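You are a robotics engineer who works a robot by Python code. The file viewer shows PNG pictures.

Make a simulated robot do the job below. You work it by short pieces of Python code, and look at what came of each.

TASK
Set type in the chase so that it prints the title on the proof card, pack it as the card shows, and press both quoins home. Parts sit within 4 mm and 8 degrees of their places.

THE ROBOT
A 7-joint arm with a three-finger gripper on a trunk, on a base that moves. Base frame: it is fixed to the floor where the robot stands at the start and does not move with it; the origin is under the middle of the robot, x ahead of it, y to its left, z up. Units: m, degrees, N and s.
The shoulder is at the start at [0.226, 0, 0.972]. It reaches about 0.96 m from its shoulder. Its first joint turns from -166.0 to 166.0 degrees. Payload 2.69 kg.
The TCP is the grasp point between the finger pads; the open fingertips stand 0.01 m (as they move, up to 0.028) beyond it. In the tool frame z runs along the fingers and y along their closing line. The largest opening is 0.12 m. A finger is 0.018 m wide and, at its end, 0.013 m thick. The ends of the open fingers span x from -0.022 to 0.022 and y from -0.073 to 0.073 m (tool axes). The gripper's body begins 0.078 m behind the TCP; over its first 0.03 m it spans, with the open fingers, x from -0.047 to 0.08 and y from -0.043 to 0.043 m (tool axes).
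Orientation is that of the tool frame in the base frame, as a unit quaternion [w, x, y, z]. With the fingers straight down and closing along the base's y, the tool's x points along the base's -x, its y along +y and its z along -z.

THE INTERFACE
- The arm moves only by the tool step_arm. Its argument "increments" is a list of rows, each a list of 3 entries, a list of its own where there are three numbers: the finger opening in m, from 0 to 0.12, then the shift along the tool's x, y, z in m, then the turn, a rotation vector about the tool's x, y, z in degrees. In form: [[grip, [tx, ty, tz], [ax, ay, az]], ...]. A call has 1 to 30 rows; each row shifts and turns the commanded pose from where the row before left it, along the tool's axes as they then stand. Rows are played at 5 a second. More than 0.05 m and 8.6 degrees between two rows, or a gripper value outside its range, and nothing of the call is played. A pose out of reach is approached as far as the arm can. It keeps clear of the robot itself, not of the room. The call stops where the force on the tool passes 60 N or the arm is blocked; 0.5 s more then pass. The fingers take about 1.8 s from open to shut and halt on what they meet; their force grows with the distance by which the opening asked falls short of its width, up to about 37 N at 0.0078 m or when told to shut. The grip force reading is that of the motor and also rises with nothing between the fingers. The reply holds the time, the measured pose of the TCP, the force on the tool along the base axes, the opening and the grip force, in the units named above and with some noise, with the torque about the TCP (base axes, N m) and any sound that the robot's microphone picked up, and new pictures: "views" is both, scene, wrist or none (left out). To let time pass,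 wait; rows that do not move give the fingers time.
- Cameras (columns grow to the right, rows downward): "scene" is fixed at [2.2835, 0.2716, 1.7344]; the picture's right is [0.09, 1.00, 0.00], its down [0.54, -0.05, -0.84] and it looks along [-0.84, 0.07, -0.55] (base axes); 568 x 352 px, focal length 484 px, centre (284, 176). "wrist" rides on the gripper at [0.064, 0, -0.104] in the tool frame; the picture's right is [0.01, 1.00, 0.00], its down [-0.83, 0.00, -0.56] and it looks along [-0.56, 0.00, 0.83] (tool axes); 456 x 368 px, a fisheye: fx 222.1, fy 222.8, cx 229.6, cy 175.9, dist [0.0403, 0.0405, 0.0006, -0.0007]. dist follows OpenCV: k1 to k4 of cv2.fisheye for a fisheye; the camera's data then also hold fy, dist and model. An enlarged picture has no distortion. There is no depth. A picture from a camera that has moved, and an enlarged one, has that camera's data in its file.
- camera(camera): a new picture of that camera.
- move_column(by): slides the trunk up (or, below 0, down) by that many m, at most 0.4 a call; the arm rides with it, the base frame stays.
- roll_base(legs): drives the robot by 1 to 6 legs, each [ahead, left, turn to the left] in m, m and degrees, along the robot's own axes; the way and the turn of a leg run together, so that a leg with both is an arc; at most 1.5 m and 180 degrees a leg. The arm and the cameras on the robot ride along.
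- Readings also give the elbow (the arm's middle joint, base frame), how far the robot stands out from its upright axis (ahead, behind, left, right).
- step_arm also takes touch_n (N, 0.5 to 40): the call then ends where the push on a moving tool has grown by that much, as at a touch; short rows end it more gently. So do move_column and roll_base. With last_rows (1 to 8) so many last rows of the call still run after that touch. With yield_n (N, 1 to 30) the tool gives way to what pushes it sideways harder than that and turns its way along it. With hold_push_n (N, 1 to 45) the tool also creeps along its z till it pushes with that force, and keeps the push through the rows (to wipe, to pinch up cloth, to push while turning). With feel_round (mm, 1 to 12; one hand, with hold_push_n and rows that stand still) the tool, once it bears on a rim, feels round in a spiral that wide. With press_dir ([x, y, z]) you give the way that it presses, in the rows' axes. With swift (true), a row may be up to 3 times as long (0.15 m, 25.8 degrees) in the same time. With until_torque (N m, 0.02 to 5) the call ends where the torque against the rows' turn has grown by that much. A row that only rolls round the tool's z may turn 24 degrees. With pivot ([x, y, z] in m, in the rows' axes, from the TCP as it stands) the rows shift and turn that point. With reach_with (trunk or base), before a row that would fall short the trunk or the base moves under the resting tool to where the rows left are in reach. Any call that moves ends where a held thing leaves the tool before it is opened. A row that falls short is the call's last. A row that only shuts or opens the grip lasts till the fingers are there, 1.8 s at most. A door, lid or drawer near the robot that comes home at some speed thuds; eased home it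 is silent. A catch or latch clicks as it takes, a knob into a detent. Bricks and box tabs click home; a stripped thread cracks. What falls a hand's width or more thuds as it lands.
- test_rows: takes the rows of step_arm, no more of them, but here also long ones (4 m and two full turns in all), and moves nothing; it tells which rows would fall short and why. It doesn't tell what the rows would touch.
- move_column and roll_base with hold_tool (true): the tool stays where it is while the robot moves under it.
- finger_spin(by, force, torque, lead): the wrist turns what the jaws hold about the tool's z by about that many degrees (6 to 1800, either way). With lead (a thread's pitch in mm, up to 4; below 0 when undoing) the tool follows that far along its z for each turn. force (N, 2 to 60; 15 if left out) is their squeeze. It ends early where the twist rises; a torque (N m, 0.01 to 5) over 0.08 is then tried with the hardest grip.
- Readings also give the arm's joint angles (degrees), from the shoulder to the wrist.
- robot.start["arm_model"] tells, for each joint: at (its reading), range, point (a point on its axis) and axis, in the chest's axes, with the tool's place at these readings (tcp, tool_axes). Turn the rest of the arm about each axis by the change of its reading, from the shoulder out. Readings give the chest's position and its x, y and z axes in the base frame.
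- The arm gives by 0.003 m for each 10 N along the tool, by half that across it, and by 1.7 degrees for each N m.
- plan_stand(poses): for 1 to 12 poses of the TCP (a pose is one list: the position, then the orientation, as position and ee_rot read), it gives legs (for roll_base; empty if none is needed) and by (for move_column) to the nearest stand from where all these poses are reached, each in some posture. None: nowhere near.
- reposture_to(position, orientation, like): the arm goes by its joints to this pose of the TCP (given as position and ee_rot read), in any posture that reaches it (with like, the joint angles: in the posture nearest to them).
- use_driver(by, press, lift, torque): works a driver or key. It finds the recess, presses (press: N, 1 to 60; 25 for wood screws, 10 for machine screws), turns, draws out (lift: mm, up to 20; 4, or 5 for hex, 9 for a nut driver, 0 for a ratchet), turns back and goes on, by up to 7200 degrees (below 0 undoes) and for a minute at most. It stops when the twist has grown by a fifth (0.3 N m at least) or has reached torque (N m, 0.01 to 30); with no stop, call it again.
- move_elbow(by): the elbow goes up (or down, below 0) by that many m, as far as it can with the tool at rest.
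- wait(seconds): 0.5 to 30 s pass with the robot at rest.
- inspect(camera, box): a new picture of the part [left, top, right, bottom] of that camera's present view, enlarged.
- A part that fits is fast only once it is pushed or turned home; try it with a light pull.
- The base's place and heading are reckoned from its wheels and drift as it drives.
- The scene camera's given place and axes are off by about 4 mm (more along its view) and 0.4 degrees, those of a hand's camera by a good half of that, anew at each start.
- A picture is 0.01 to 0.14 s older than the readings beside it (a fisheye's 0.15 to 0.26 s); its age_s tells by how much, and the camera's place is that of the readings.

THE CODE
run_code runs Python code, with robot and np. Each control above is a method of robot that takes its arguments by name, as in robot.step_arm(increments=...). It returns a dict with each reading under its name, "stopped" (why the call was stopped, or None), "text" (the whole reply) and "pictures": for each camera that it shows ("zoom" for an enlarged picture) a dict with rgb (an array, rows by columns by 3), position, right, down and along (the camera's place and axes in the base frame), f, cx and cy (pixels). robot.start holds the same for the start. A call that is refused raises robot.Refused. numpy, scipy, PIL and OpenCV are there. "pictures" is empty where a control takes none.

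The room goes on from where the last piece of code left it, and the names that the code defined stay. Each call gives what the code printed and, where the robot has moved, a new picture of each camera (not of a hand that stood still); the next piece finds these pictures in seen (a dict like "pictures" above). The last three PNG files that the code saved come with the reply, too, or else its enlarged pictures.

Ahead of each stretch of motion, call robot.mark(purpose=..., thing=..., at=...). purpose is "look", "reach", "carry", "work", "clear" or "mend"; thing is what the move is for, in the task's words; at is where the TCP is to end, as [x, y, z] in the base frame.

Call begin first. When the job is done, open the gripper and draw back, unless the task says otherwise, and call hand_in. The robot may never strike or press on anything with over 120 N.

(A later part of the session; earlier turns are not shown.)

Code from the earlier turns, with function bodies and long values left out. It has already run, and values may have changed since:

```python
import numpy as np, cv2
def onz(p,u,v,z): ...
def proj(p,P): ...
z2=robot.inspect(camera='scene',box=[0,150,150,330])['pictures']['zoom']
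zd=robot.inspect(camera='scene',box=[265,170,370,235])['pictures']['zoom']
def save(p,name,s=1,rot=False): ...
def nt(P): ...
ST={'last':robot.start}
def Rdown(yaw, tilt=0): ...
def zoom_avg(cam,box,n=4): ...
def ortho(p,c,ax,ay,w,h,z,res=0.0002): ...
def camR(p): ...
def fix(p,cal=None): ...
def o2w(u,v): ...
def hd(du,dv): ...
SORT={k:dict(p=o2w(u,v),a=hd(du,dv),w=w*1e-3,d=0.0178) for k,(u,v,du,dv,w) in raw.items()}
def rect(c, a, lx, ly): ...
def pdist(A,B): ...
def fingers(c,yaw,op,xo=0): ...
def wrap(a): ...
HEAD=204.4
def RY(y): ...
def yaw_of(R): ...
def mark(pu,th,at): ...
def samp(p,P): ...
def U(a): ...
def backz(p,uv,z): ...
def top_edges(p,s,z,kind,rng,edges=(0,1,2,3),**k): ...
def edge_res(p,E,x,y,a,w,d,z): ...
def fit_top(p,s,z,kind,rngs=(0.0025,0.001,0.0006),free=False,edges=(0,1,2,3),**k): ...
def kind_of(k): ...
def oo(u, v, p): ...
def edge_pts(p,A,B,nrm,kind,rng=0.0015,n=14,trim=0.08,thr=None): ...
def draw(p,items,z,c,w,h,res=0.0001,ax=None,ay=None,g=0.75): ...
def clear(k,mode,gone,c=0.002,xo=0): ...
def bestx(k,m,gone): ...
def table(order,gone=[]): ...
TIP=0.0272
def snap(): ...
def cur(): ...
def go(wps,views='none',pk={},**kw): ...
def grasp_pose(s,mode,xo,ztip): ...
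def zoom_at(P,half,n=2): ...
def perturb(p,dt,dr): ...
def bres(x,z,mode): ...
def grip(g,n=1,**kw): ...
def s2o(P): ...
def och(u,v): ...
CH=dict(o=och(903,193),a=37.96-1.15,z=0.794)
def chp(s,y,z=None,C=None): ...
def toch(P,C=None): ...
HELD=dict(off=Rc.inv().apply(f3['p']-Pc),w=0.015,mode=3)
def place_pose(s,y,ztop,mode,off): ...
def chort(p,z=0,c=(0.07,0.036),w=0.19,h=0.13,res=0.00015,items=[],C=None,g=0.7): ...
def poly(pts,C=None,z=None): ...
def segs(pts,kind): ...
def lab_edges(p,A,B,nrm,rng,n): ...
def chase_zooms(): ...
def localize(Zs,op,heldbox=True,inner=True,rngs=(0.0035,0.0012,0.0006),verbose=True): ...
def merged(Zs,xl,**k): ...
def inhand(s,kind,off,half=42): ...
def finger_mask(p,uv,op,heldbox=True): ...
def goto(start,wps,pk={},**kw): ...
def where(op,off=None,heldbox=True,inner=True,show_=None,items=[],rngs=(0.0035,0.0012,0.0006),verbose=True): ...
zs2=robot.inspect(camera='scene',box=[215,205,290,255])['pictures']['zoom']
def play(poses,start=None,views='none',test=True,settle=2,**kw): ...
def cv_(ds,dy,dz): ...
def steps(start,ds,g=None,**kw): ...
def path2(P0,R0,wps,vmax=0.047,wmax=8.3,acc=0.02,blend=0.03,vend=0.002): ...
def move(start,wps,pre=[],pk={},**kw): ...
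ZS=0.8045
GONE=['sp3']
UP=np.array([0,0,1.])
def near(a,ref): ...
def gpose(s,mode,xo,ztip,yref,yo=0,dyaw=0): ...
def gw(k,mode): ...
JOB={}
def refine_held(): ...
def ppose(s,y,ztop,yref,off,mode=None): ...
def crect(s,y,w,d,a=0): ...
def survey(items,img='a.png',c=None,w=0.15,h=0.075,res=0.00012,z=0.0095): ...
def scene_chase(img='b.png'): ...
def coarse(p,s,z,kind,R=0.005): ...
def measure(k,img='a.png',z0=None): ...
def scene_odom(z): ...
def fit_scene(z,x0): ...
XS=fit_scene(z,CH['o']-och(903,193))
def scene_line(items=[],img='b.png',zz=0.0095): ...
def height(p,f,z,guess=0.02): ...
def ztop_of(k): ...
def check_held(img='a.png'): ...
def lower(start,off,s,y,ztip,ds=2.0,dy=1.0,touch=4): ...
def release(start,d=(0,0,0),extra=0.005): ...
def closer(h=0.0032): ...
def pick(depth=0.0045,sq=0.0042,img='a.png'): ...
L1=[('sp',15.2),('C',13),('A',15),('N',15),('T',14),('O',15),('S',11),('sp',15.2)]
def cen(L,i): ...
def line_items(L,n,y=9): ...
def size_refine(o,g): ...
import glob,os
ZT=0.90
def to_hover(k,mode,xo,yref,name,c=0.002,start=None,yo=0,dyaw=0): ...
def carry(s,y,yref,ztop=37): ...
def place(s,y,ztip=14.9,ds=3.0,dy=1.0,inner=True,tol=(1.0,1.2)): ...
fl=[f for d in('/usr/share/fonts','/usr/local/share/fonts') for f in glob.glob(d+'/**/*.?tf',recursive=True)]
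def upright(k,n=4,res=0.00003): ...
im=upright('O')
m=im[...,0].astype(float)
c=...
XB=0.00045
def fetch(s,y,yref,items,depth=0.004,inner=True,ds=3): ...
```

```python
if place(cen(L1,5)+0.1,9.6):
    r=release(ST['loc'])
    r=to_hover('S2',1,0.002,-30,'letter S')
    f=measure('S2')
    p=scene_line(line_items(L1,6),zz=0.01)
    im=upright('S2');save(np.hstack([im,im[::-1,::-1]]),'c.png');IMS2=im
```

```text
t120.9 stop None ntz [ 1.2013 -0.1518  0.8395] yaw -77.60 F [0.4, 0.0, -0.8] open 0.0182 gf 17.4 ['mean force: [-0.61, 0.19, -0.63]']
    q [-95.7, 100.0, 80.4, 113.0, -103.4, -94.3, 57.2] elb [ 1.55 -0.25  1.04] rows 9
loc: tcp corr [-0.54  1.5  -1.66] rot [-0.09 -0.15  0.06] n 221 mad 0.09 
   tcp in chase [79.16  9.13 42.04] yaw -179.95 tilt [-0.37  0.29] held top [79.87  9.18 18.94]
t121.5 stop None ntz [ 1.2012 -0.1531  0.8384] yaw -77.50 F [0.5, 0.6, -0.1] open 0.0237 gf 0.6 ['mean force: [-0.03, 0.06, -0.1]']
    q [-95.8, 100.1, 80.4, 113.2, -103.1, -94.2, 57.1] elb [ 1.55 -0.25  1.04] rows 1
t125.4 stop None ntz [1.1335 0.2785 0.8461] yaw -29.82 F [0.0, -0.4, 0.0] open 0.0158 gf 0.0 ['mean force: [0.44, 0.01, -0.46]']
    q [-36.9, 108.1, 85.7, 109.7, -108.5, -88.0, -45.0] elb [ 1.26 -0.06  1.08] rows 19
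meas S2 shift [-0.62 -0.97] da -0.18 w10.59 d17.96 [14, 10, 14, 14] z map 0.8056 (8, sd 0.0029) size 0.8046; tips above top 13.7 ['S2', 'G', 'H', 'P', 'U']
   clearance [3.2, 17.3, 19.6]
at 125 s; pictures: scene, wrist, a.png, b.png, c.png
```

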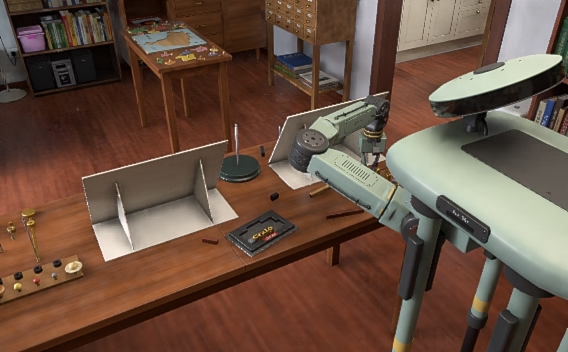

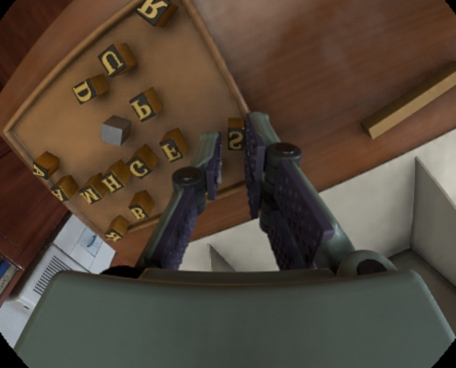

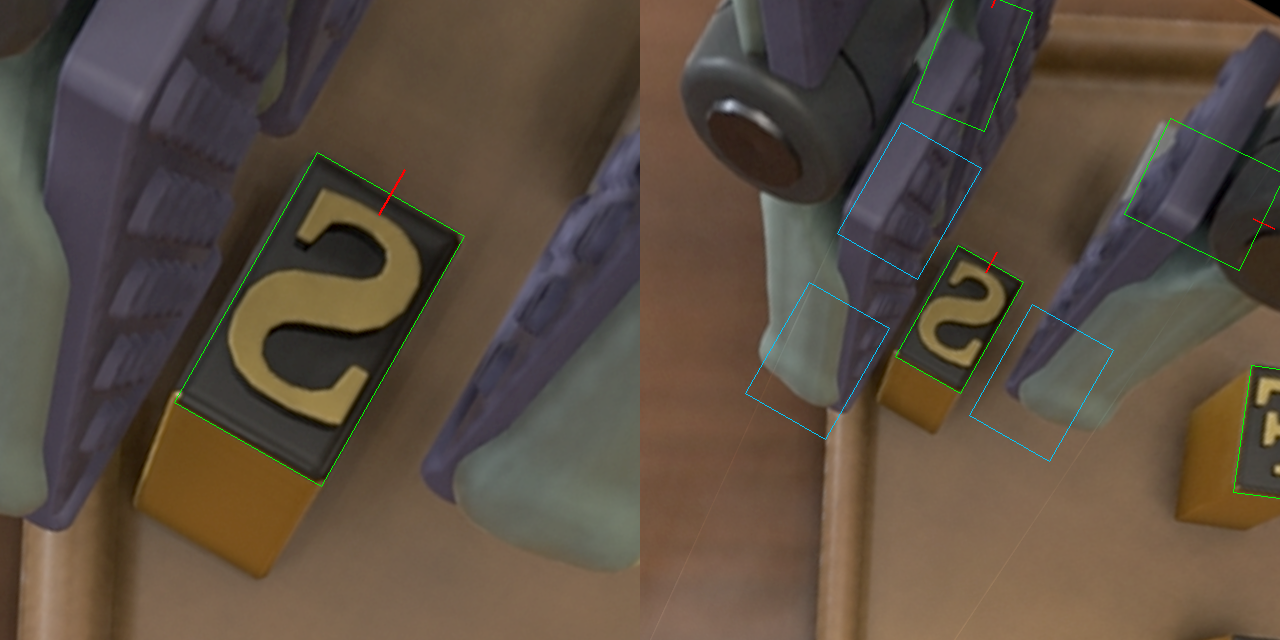

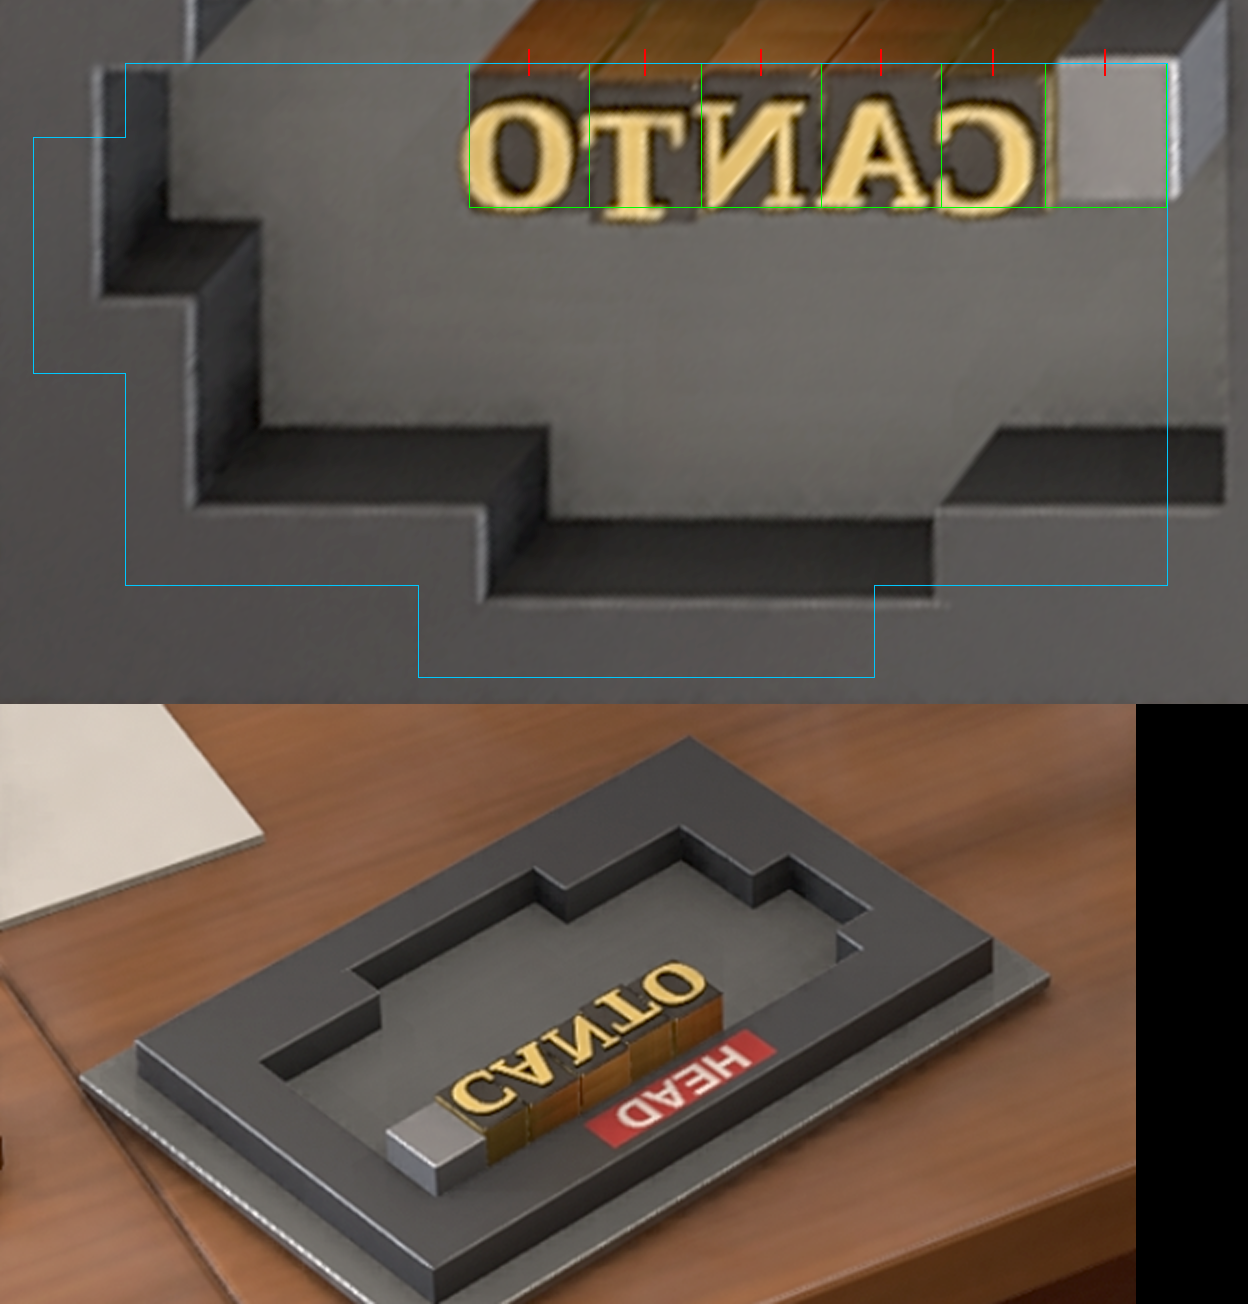

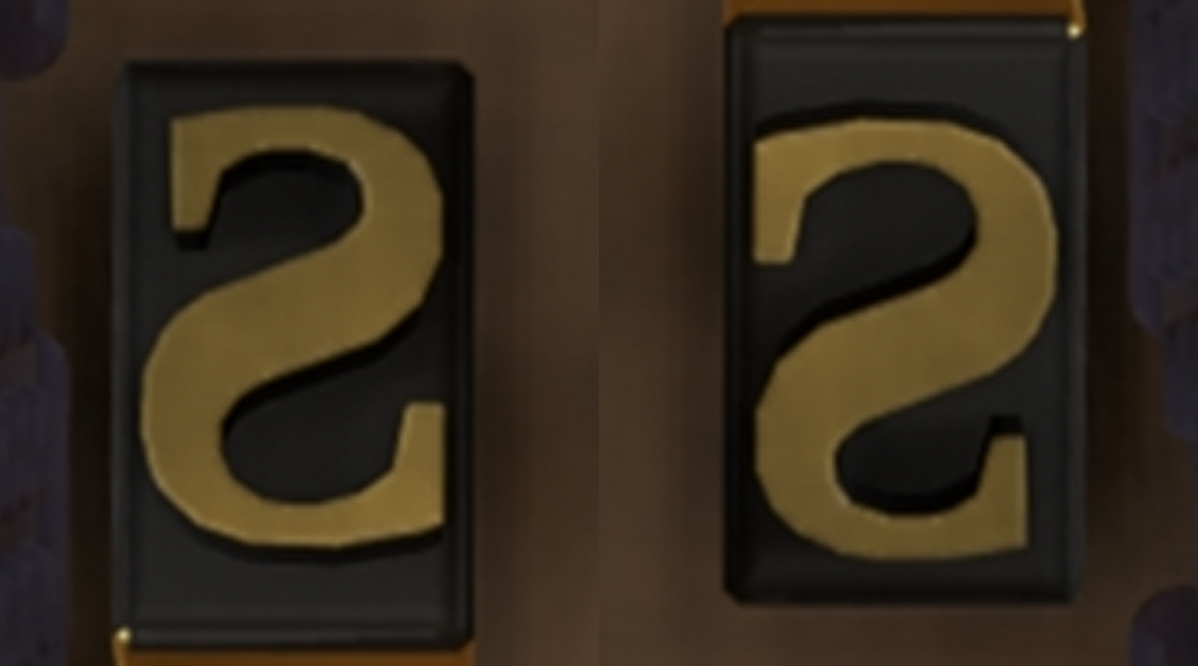

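```python
fetch(cen(L1,6),10.7,-167,line_items(L1,6))
```

```text
t126.8 stop None ntz [1.1323 0.2766 0.8266] yaw -29.84 F [-0.1, 0.7, 0.0] open 0.0158 gf 0.0 []
    q [-36.9, 106.5, 87.3, 110.4, -106.5, -86.9, -45.2] elb [ 1.26 -0.06  1.07] rows 6
t127.8 stop None F [0.3, 0.5, 0.3] T [0.01, -0.03, 0.0] open 0.0112 gf 18.8 []
in hand [-2.67 -0.24 23.2 ] da -0.22 w 10.59 d 18.01 [14, 3, 14, 0] 0.0
   refined [-2.61  0.   23.06] depth 4.1
True
t133.3 stop None ntz [ 1.1941 -0.1374  0.8535] yaw -167.27 F [0.2, -0.7, -0.2] open 0.0112 gf 18.6 ['mean force: [0.14, 0.23, -0.35]']
    q [-92.9, 97.9, 76.6, 113.0, -102.7, -98.8, 143.7] elb [ 1.53 -0.25  1.03] rows 26
   slip 0.00 mm (14)
loc: tcp corr [ 0.72  0.83 -0.38] rot [-0.33 -0.24 -0.12] n 362 mad 0.10 
   tcp in chase [96.02 12.42 57.3 ] yaw 90.19 tilt [ 0.01 -0.21] held top [95.96 10.31 34.23]
at 133 s; pictures: scene, wrist, a.png, b.png
```

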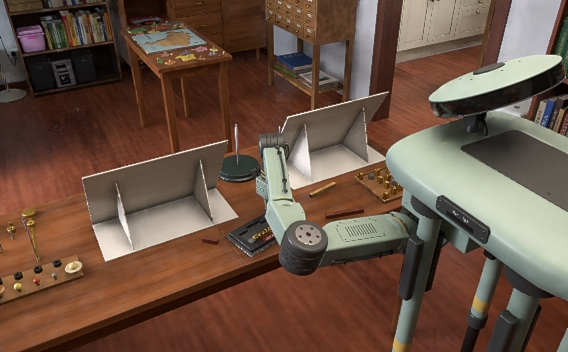

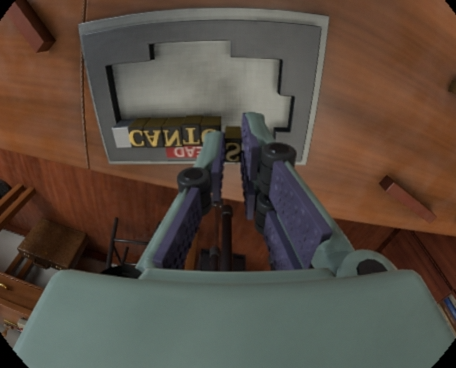

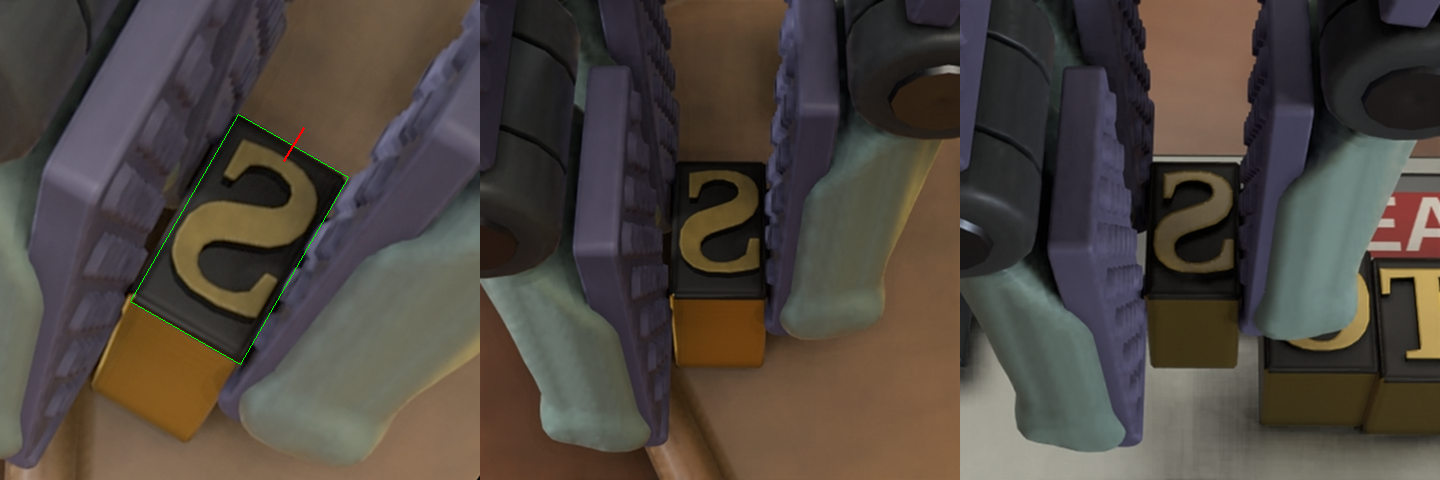

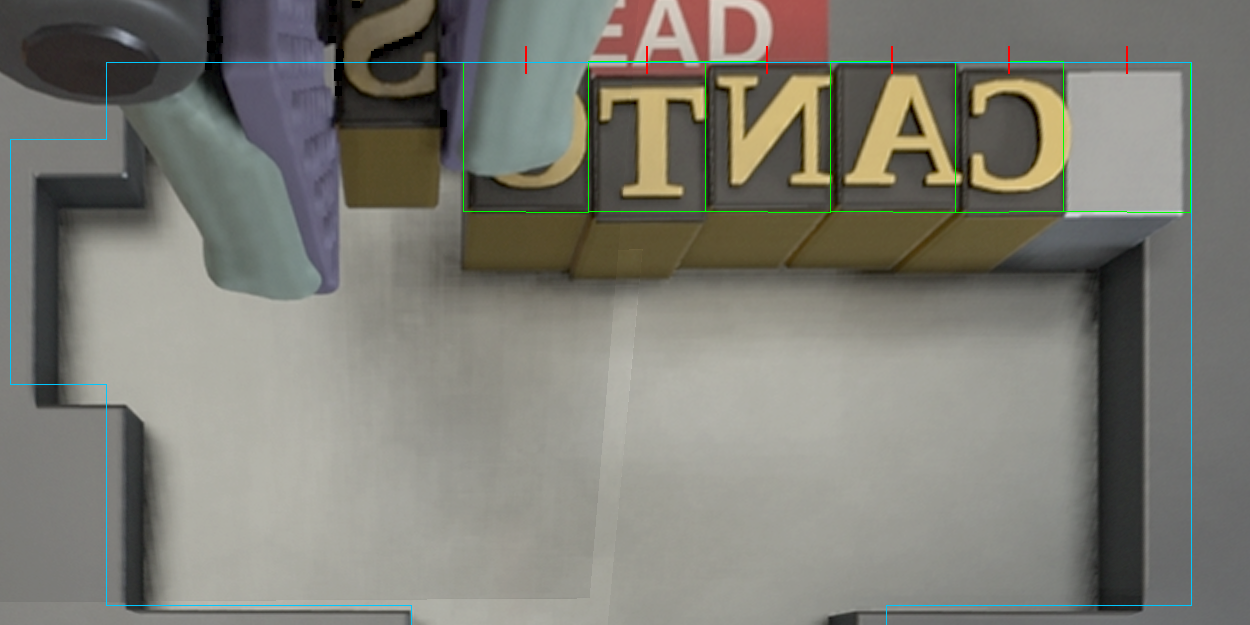

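```python
def measure(k,img='a.png',z0=None):
    z0=z0 or ZS;s=SORT[k];P,R=cur();Z=zoom_at(s['p'],42,2);dz=ztop_of(k)
    Zw=[fix(zoom_avg('wrist',b,1)) for b in([100,20,240,200],[225,20,365,200])]
    f=fit_top(Z,coarse(Z,s,z0+dz,kind_of(k)),z0+dz,kind_of(k),rngs=(0.001,0.0007,0.0005),free=True);sh=f['p']-np.r_[s['p'][:2],z0+dz]
    got={k:f}
    for j,o in SORT.items():
        if j==k or j in GONE or j.startswith('sp'): continue
        for W in Zw:
            uv=proj(W,[np.r_[c,z0]+sh for c in rect(o['p'],o['a'],o['d'],o['w'])])
            if (uv<8).any() or (uv>448).any() or finger_mask(W,uv,JOB['op'],False).any(): continue
            g=fit_top(W,coarse(W,dict(o,p=o['p']+sh),z0,'ink',0.0027),z0,'ink',rngs=(0.001,0.0007,0.0005),free=True)
            if min(g['n'])>=3 and g['mad']<0.1: got[j]=g;break
    ks=[j for j in got if j not in('R2',) and not j.startswith('sp')];rt=[]
    for i,a in enumerate(ks):
        for b in ks[i+1:]:
            D=np.linalg.norm((SORT[a]['p']-SORT[b]['p'])[:2])
            if D>0.04: rt.append(np.linalg.norm((got[a]['p']-got[b]['p'])[:2])/D)
    cz=Z['position'][2];zmap=cz-(cz-z0)/np.median(rt) if len(rt)>2 else np.nan
    ds=[g['d'] for j,g in got.items() if not j.startswith('sp') and min(g['n'][0],g['n'][2])>=6]
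    zsz=cz-(cz-z0)*0.01795/np.median(ds or [np.nan])
    z=np.nanmean([zmap,zmap,zsz])+dz
    f=fit_top(Z,coarse(Z,f,z,kind_of(k),0.0021),z,kind_of(k),rngs=(0.001,0.0005),free=True)
    print('meas',k,'shift',(nt(f['p']-s['p'])*1e3).round(2)[:2],'da %.2f w%.2f d%.2f'%(f['a']-s['a'],f['w']*1e3,f['d']*1e3),f['n'],'z map %.4f (%d, sd %.4f) size %.4f; tips above top %.1f'%(zmap,len(rt),np.std(rt) if rt else 0,zsz,(P[2]-TIP-z)*1e3),list(got))
    JOB.update(f=f,z=z,start=(P,R),got=got)
    yw=f['a']-90+90*JOB['mode']+JOB.get('dyaw',0)
    Rg=Rdown(yw);cc_=f['p']+Rg.apply([0,JOB.get('yo',0),0])
    nb=[j for j in got if j!=k]
    sh=np.median([got[j]['p']-SORT[j]['p'] for j in nb],0) if k.startswith('sp') and nb else f['p']-s['p']
    others=[dict(o,p=got[j]['p'] if j in got and abs(z-dz-z0)<0.001 else o['p']+sh) for j,o in SORT.items() if j!=k and j not in GONE and np.linalg.norm(o['p']-s['p'])<0.06]
    fg=fingers(cc_,yw,JOB['op']-0.0002,JOB['xo'])
    print('   clearance',sorted([float(round(1e3*min(pdist(F,rect(o['p'],o['a'],o['d'],o['w'])) for F in fg),1)) for o in others])[:3])
    wide=np.maximum(*[draw(W,[f]+others+fg,z-dz,f['p'],0.09,0.09,0.09/640) for W in Zw])
    if img: save(np.hstack([draw(Z,[f],z,f['p'],0.04,0.04,0.04/640),wide]),img)
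    return f
if place(cen(L1,6)-0.1,9.5):
    r=release(ST['loc'])
    r=to_hover('sp1',2,-0.0013,-26,'space')
    f=measure('sp1')
    p=scene_line(line_items(L1,7),zz=0.01)
```

```text
t135.3 stop None ntz [ 1.1968 -0.1397  0.8385] yaw -167.27 F [0.9, 0.9, 0.1] open 0.0112 gf 18.6 ['mean force: [0.03, -0.11, -0.22]']
    q [-93.5, 96.5, 78.5, 113.5, -101.2, -97.7, 144.1] elb [ 1.53 -0.25  1.02] rows 9
loc: tcp corr [ 0.46  1.94 -1.21] rot [-0.27 -0.22 -0.12] n 285 mad 0.10 
   tcp in chase [92.92 11.4  41.46] yaw 90.20 tilt [0.16 0.35] held top [93.    9.11 18.41]
t135.9 stop None ntz [ 1.196  -0.1392  0.8381] yaw -167.62 F [-0.9, -0.3, 0.1] open 0.0163 gf 0.3 ['mean force: [-0.07, 0.13, -0.25]']
    q [-93.4, 96.4, 78.5, 113.5, -101.2, -97.8, 144.4] elb [ 1.53 -0.25  1.02] rows 1
t141.4 stop None ntz [1.112  0.3144 0.8443] yaw -25.93 F [-0.3, 1.0, 0.0] open 0.0223 gf 0.0 ['mean force: [-0.17, -0.45, -0.01]']
    q [-29.9, 105.6, 85.9, 102.8, -105.8, -90.6, -49.2] elb [ 1.24 -0.02  1.07] rows 27
meas sp1 shift [-1.8  -1.36] da -0.29 w14.65 d17.81 [14, 14, 14, 14] z map 0.8042 (6, sd 0.0007) size 0.8044; tips above top 14.3 ['sp1', 'F', 'G', 'H', 'M', 'P']
   clearance [4.1, 6.7, 8.4]
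at 141 s; pictures: scene, wrist, a.png, b.png
```

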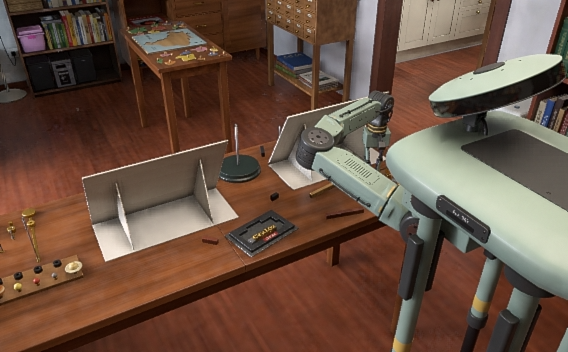

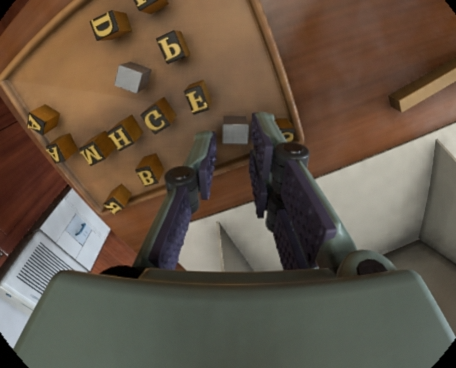

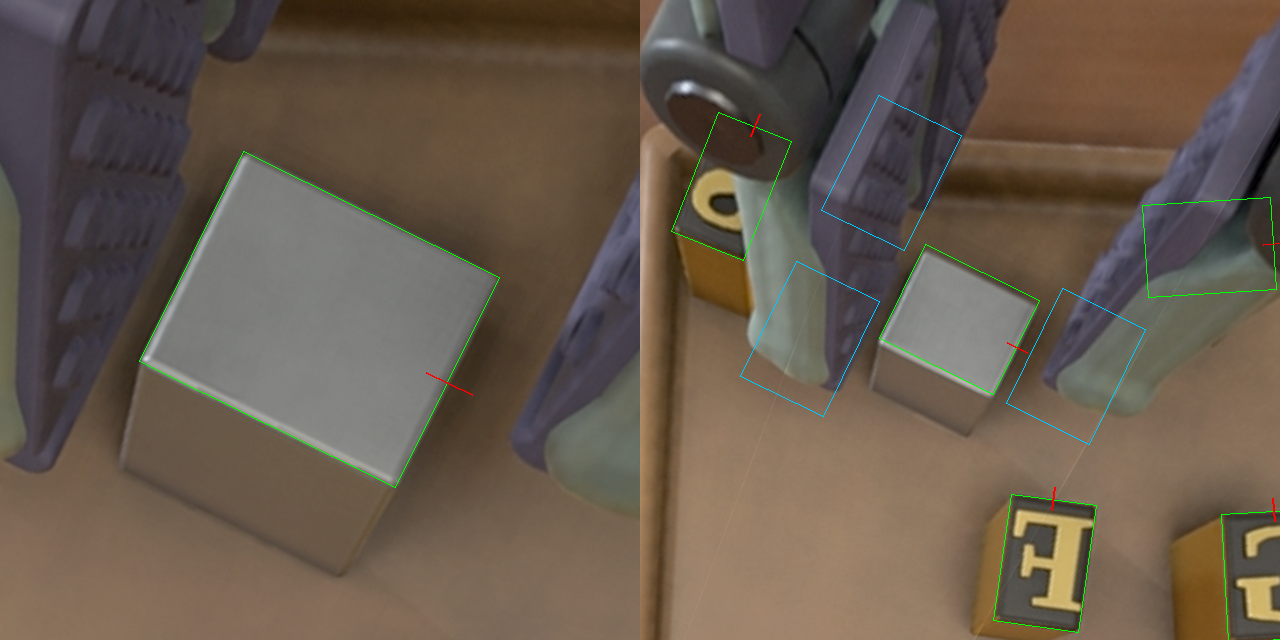

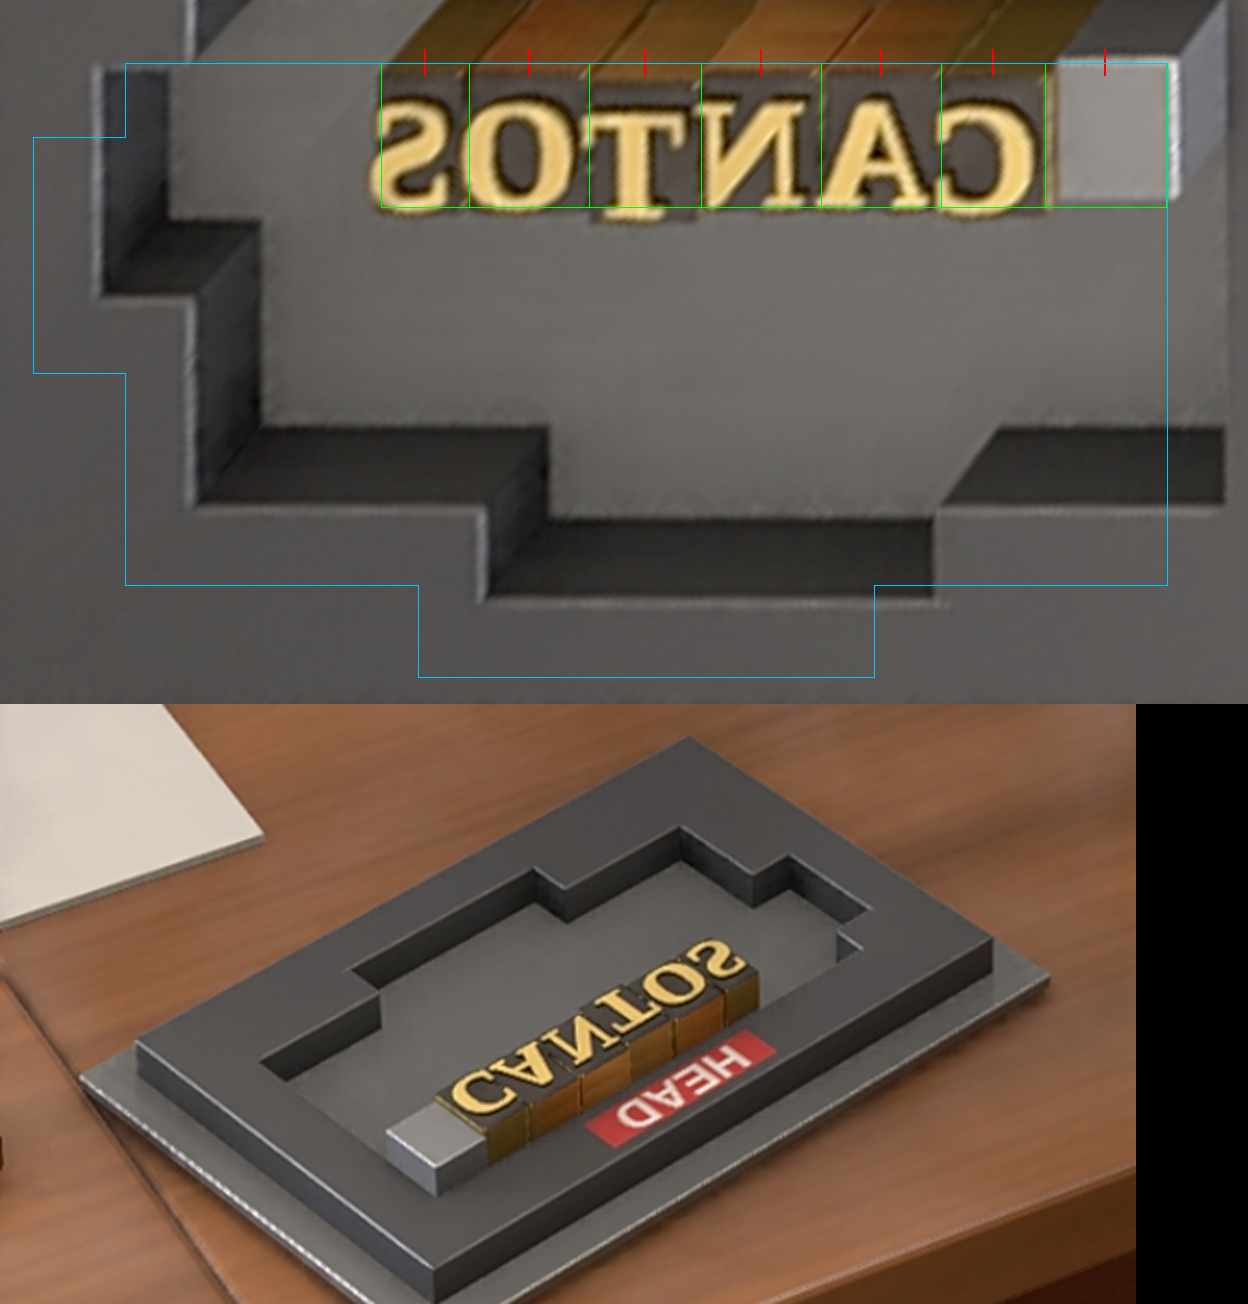

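```python
JOB['xo']=-0.0015
fetch(cen(L1,7),11.3,-77,line_items(L1,7),depth=0.005)
```

```text
t142.9 stop None ntz [1.1106 0.3133 0.8249] yaw -26.01 F [0.8, 0.3, 0.0] open 0.0223 gf 0.0 []
    q [-30.3, 104.2, 87.8, 103.6, -104.5, -88.6, -49.1] elb [ 1.23 -0.03  1.06] rows 6
t143.9 stop None F [0.2, 0.3, 0.2] T [-0.02, -0.02, -0.02] open 0.0179 gf 18.1 []
in hand [ 1.87  0.12 22.2 ] da 0.51 w 14.60 d 17.31 [14, 14, 14, 14] 0.04
   refined [ 1.79  0.   22.38] depth 4.8
True
t147.8 stop None ntz [ 1.1911 -0.1222  0.8557] yaw -77.54 F [0.0, 0.1, -0.3] open 0.0179 gf 18.0 ['mean force: [0.49, -0.41, -0.44]']
    q [-92.3, 101.1, 78.8, 114.2, -104.8, -95.6, 52.1] elb [ 1.53 -0.25  1.05] rows 19
   slip 0.17 mm (14)
loc: tcp corr [ 0.25  0.46 -2.15] rot [ 0.25 -0.15 -0.02] n 223 mad 0.10 
   tcp in chase [111.09  11.66  57.71] yaw -179.98 tilt [0.15 0.21] held top [108.88  11.56  35.33]
at 148 s; pictures: scene, wrist, a.png, b.png
```

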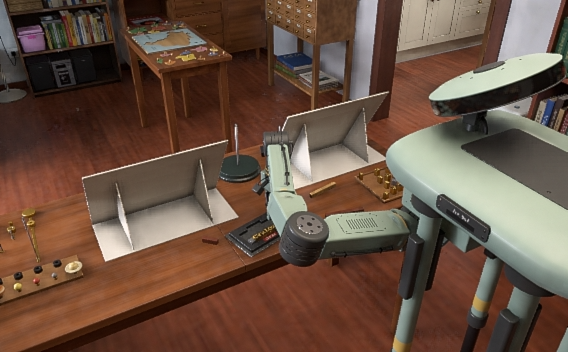

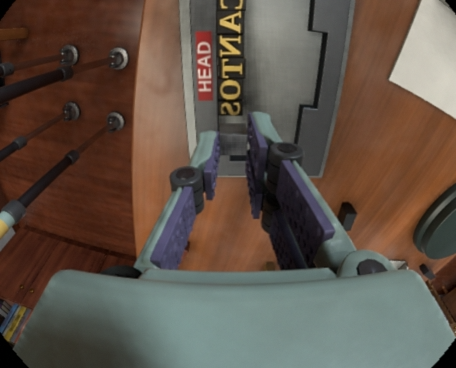

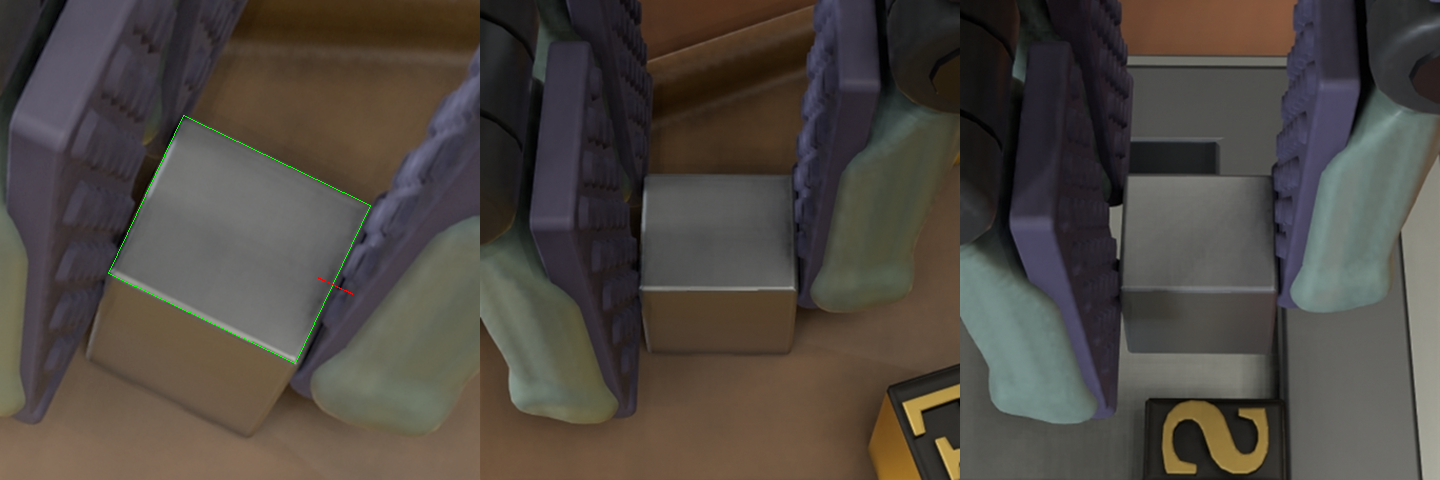

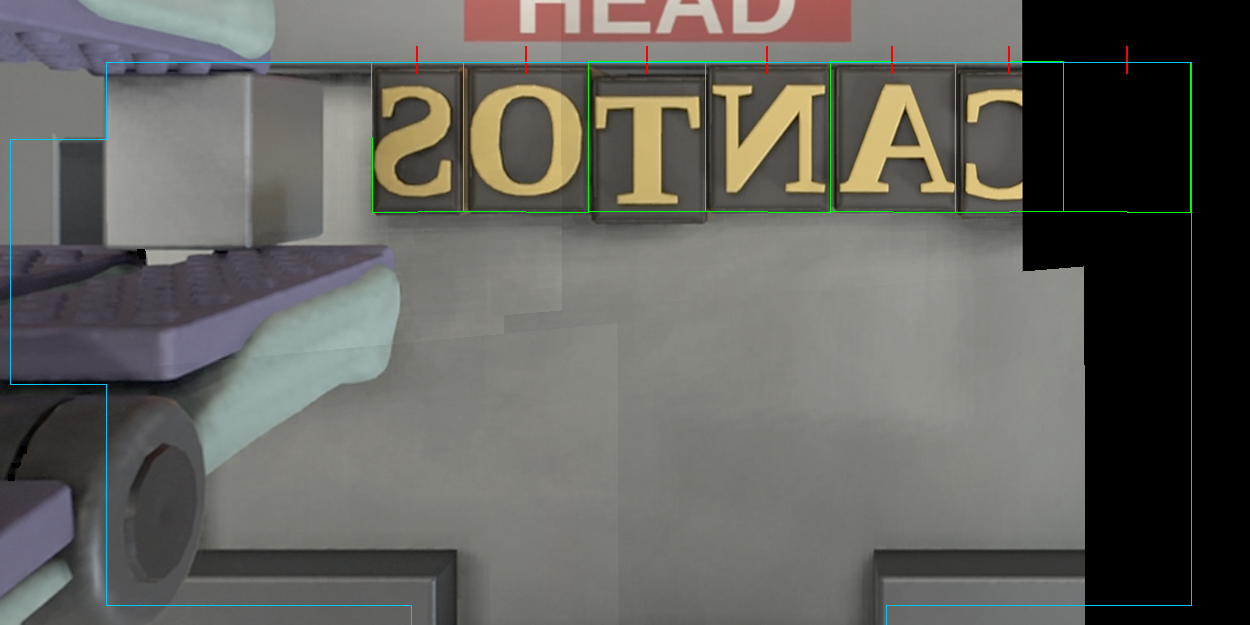

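```python
good=place(cen(L1,7)-0.2,10.1,ztip=4.7,dy=1.0)
def sp_(p,u,v,z): return onz(perturb(scene_odom(p),XS,[0,0,0]),u,v,z)
ZTAB=CH['z']-0.0105-0.003
def bar_from(p,cs,z,s=2):
    Q=np.array([sp_(p,u/s,v/s,z) for u,v in cs]);e=(Q[2]+Q[3]-Q[0]-Q[1])/2
    return dict(p=Q.mean(0),a=np.degrees(np.arctan2(e[1],e[0])),d=np.linalg.norm(e),w=(np.linalg.norm(Q[0]-Q[1])+np.linalg.norm(Q[2]-Q[3]))/2)
BAR={'strip':bar_from(zd,[(484,251),(506,268),(746,127),(768,143)],ZTAB+.015),'long':bar_from(zd,[(651,471),(667,494),(1057,400),(1074,425)],ZTAB+.015),
 'q_side':bar_from(zd,[(58,278),(88,292),(119,240),(150,254)],ZTAB+.02),'short':bar_from(zs2 if False else robot.start and z2,[(395,178),(398,171),(424,177.5+0),(427,175)],ZTAB+.015,1)}
for k,b in BAR.items(): print(k,nt(b['p']).round(4),'a %.1f d %.1f w %.1f'%(b['a'],b['d']*1e3,b['w']*1e3),'yaw',wrap(b['a']-HEAD))
```

```text
t150.2 stop None ntz [ 1.1922 -0.1234  0.829 ] yaw -77.43 F [1.1, 0.1, 0.1] open 0.0179 gf 17.7 ['mean force: [0.01, -0.11, -0.59]']
    q [-92.8, 99.8, 81.4, 115.3, -102.6, -93.6, 52.2] elb [ 1.53 -0.25  1.04] rows 11
loc: tcp corr [-0.84  0.67 -0.37] rot [ 0.19 -0.05 -0.14] n 223 mad 0.11 
   tcp in chase [108.51  11.1   32.81] yaw -179.99 tilt [0.05 0.27] held top [106.34  11.03  10.43]
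strip [1.0892 0.1173 0.7973] a 122.4 d 112.5 w 11.2 yaw -82.01680398666105
long [1.2337 0.1031 0.7973] a 99.3 d 129.0 w 12.3 yaw -105.0589619283325
q_side [ 1.0442 -0.0489  0.8023] a 131.4 d 27.7 w 12.2 yaw -73.02494543363662
short [ 1.1431 -0.3253  0.7973] a 78.7 d 44.8 w 11.7 yaw -125.719664614269
at 150 s; pictures: scene, wrist, 562_zoom.png, 563_zoom.png, 565_zoom.png
```

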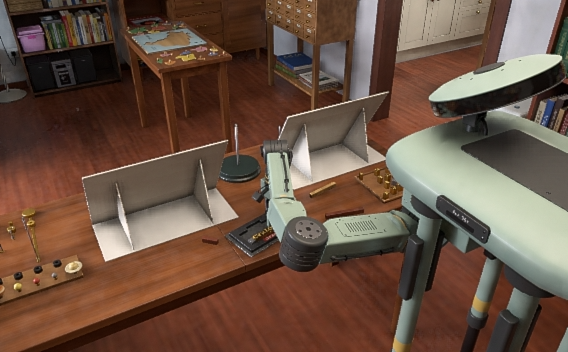

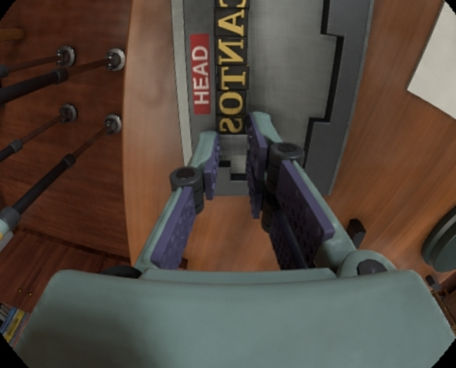

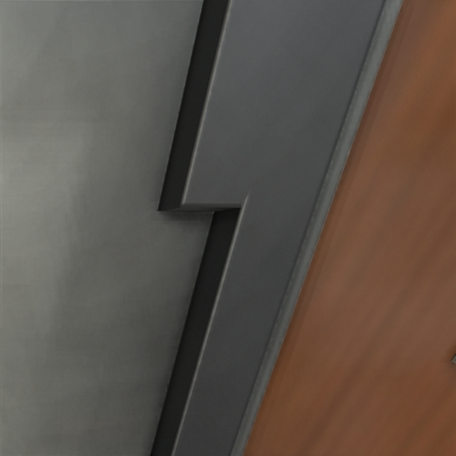

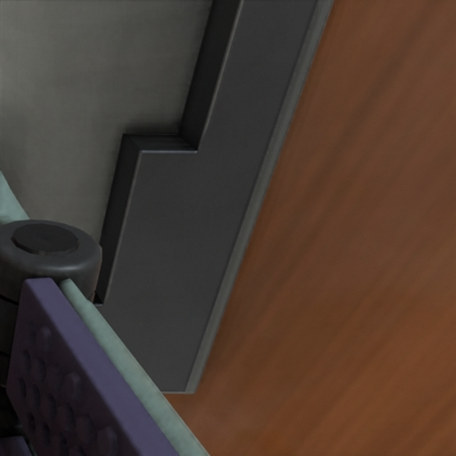

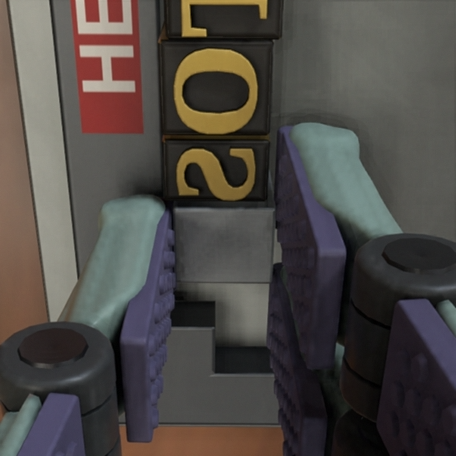

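```python
r=release(ST['loc'],(-0.6,-1.5,-1.3))
def bar_hover(k,name,yref,w,h=0.015,gap=0.005,xo=0,zt=ZT,above=0.014):
    b=BAR[k];start=cur();y=near(b['a']-HEAD,yref) if abs(wrap(b['a']-HEAD-yref))<90 else near(b['a']+180-HEAD,yref)
    P=np.r_[b['p'][:2],ZTAB+h+above+TIP]+RY(y).apply([xo,0,0]);op=w+2*gap
    JOB.clear();JOB.update(k=k,name=name,yref=y,op=op,xo=xo,h=h);mark('reach',name,P-(above+0.008)*UP)
    return move(start,[(np.r_[start[0][:2],zt],ST['yaw'],ST['g']),(np.r_[P[:2],zt],y,op),(P,y,op)],pk=dict(blend=0.022,acc=0.016))
r=bar_hover('strip','strip',-82,0.012,zt=0.885)
def bar_view(k,z,half=75,img='a.png',items=[],w=0.15,h=0.05):
    b=BAR[k];Z=zoom_at(np.r_[b['p'][:2],z],half,2)
    save(draw(Z,items or [b],z,b['p'],w,h,w/1300,ax=U(b['a']),ay=-U(b['a']+90)),img);return Z
Z=bar_view('strip',ZTAB+0.015);save(Z,'b.png',2,True)
p=scene_line(line_items(L1,8),img='c.png',zz=0.01)
```

```text
t151.2 stop None ntz [ 1.1944 -0.1236  0.8274] yaw -77.47 F [-0.2, 0.8, 0.1] open 0.0226 gf 0.2 []
    q [-93.1, 99.6, 81.5, 115.7, -102.3, -93.5, 52.1] elb [ 1.53 -0.25  1.03] rows 2
t154.2 stop None ntz [1.0906 0.1181 0.838 ] yaw -82.14 F [-0.2, 0.1, 0.3] open 0.0226 gf 0.0 ['mean force: [-0.35, -0.31, -0.32]']
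    q [-56.3, 105.5, 85.7, 108.2, -106.0, -89.0, 28.2] elb [ 1.33 -0.16  1.07] rows 15
at 154 s; pictures: scene, wrist, a.png, b.png, c.png
```

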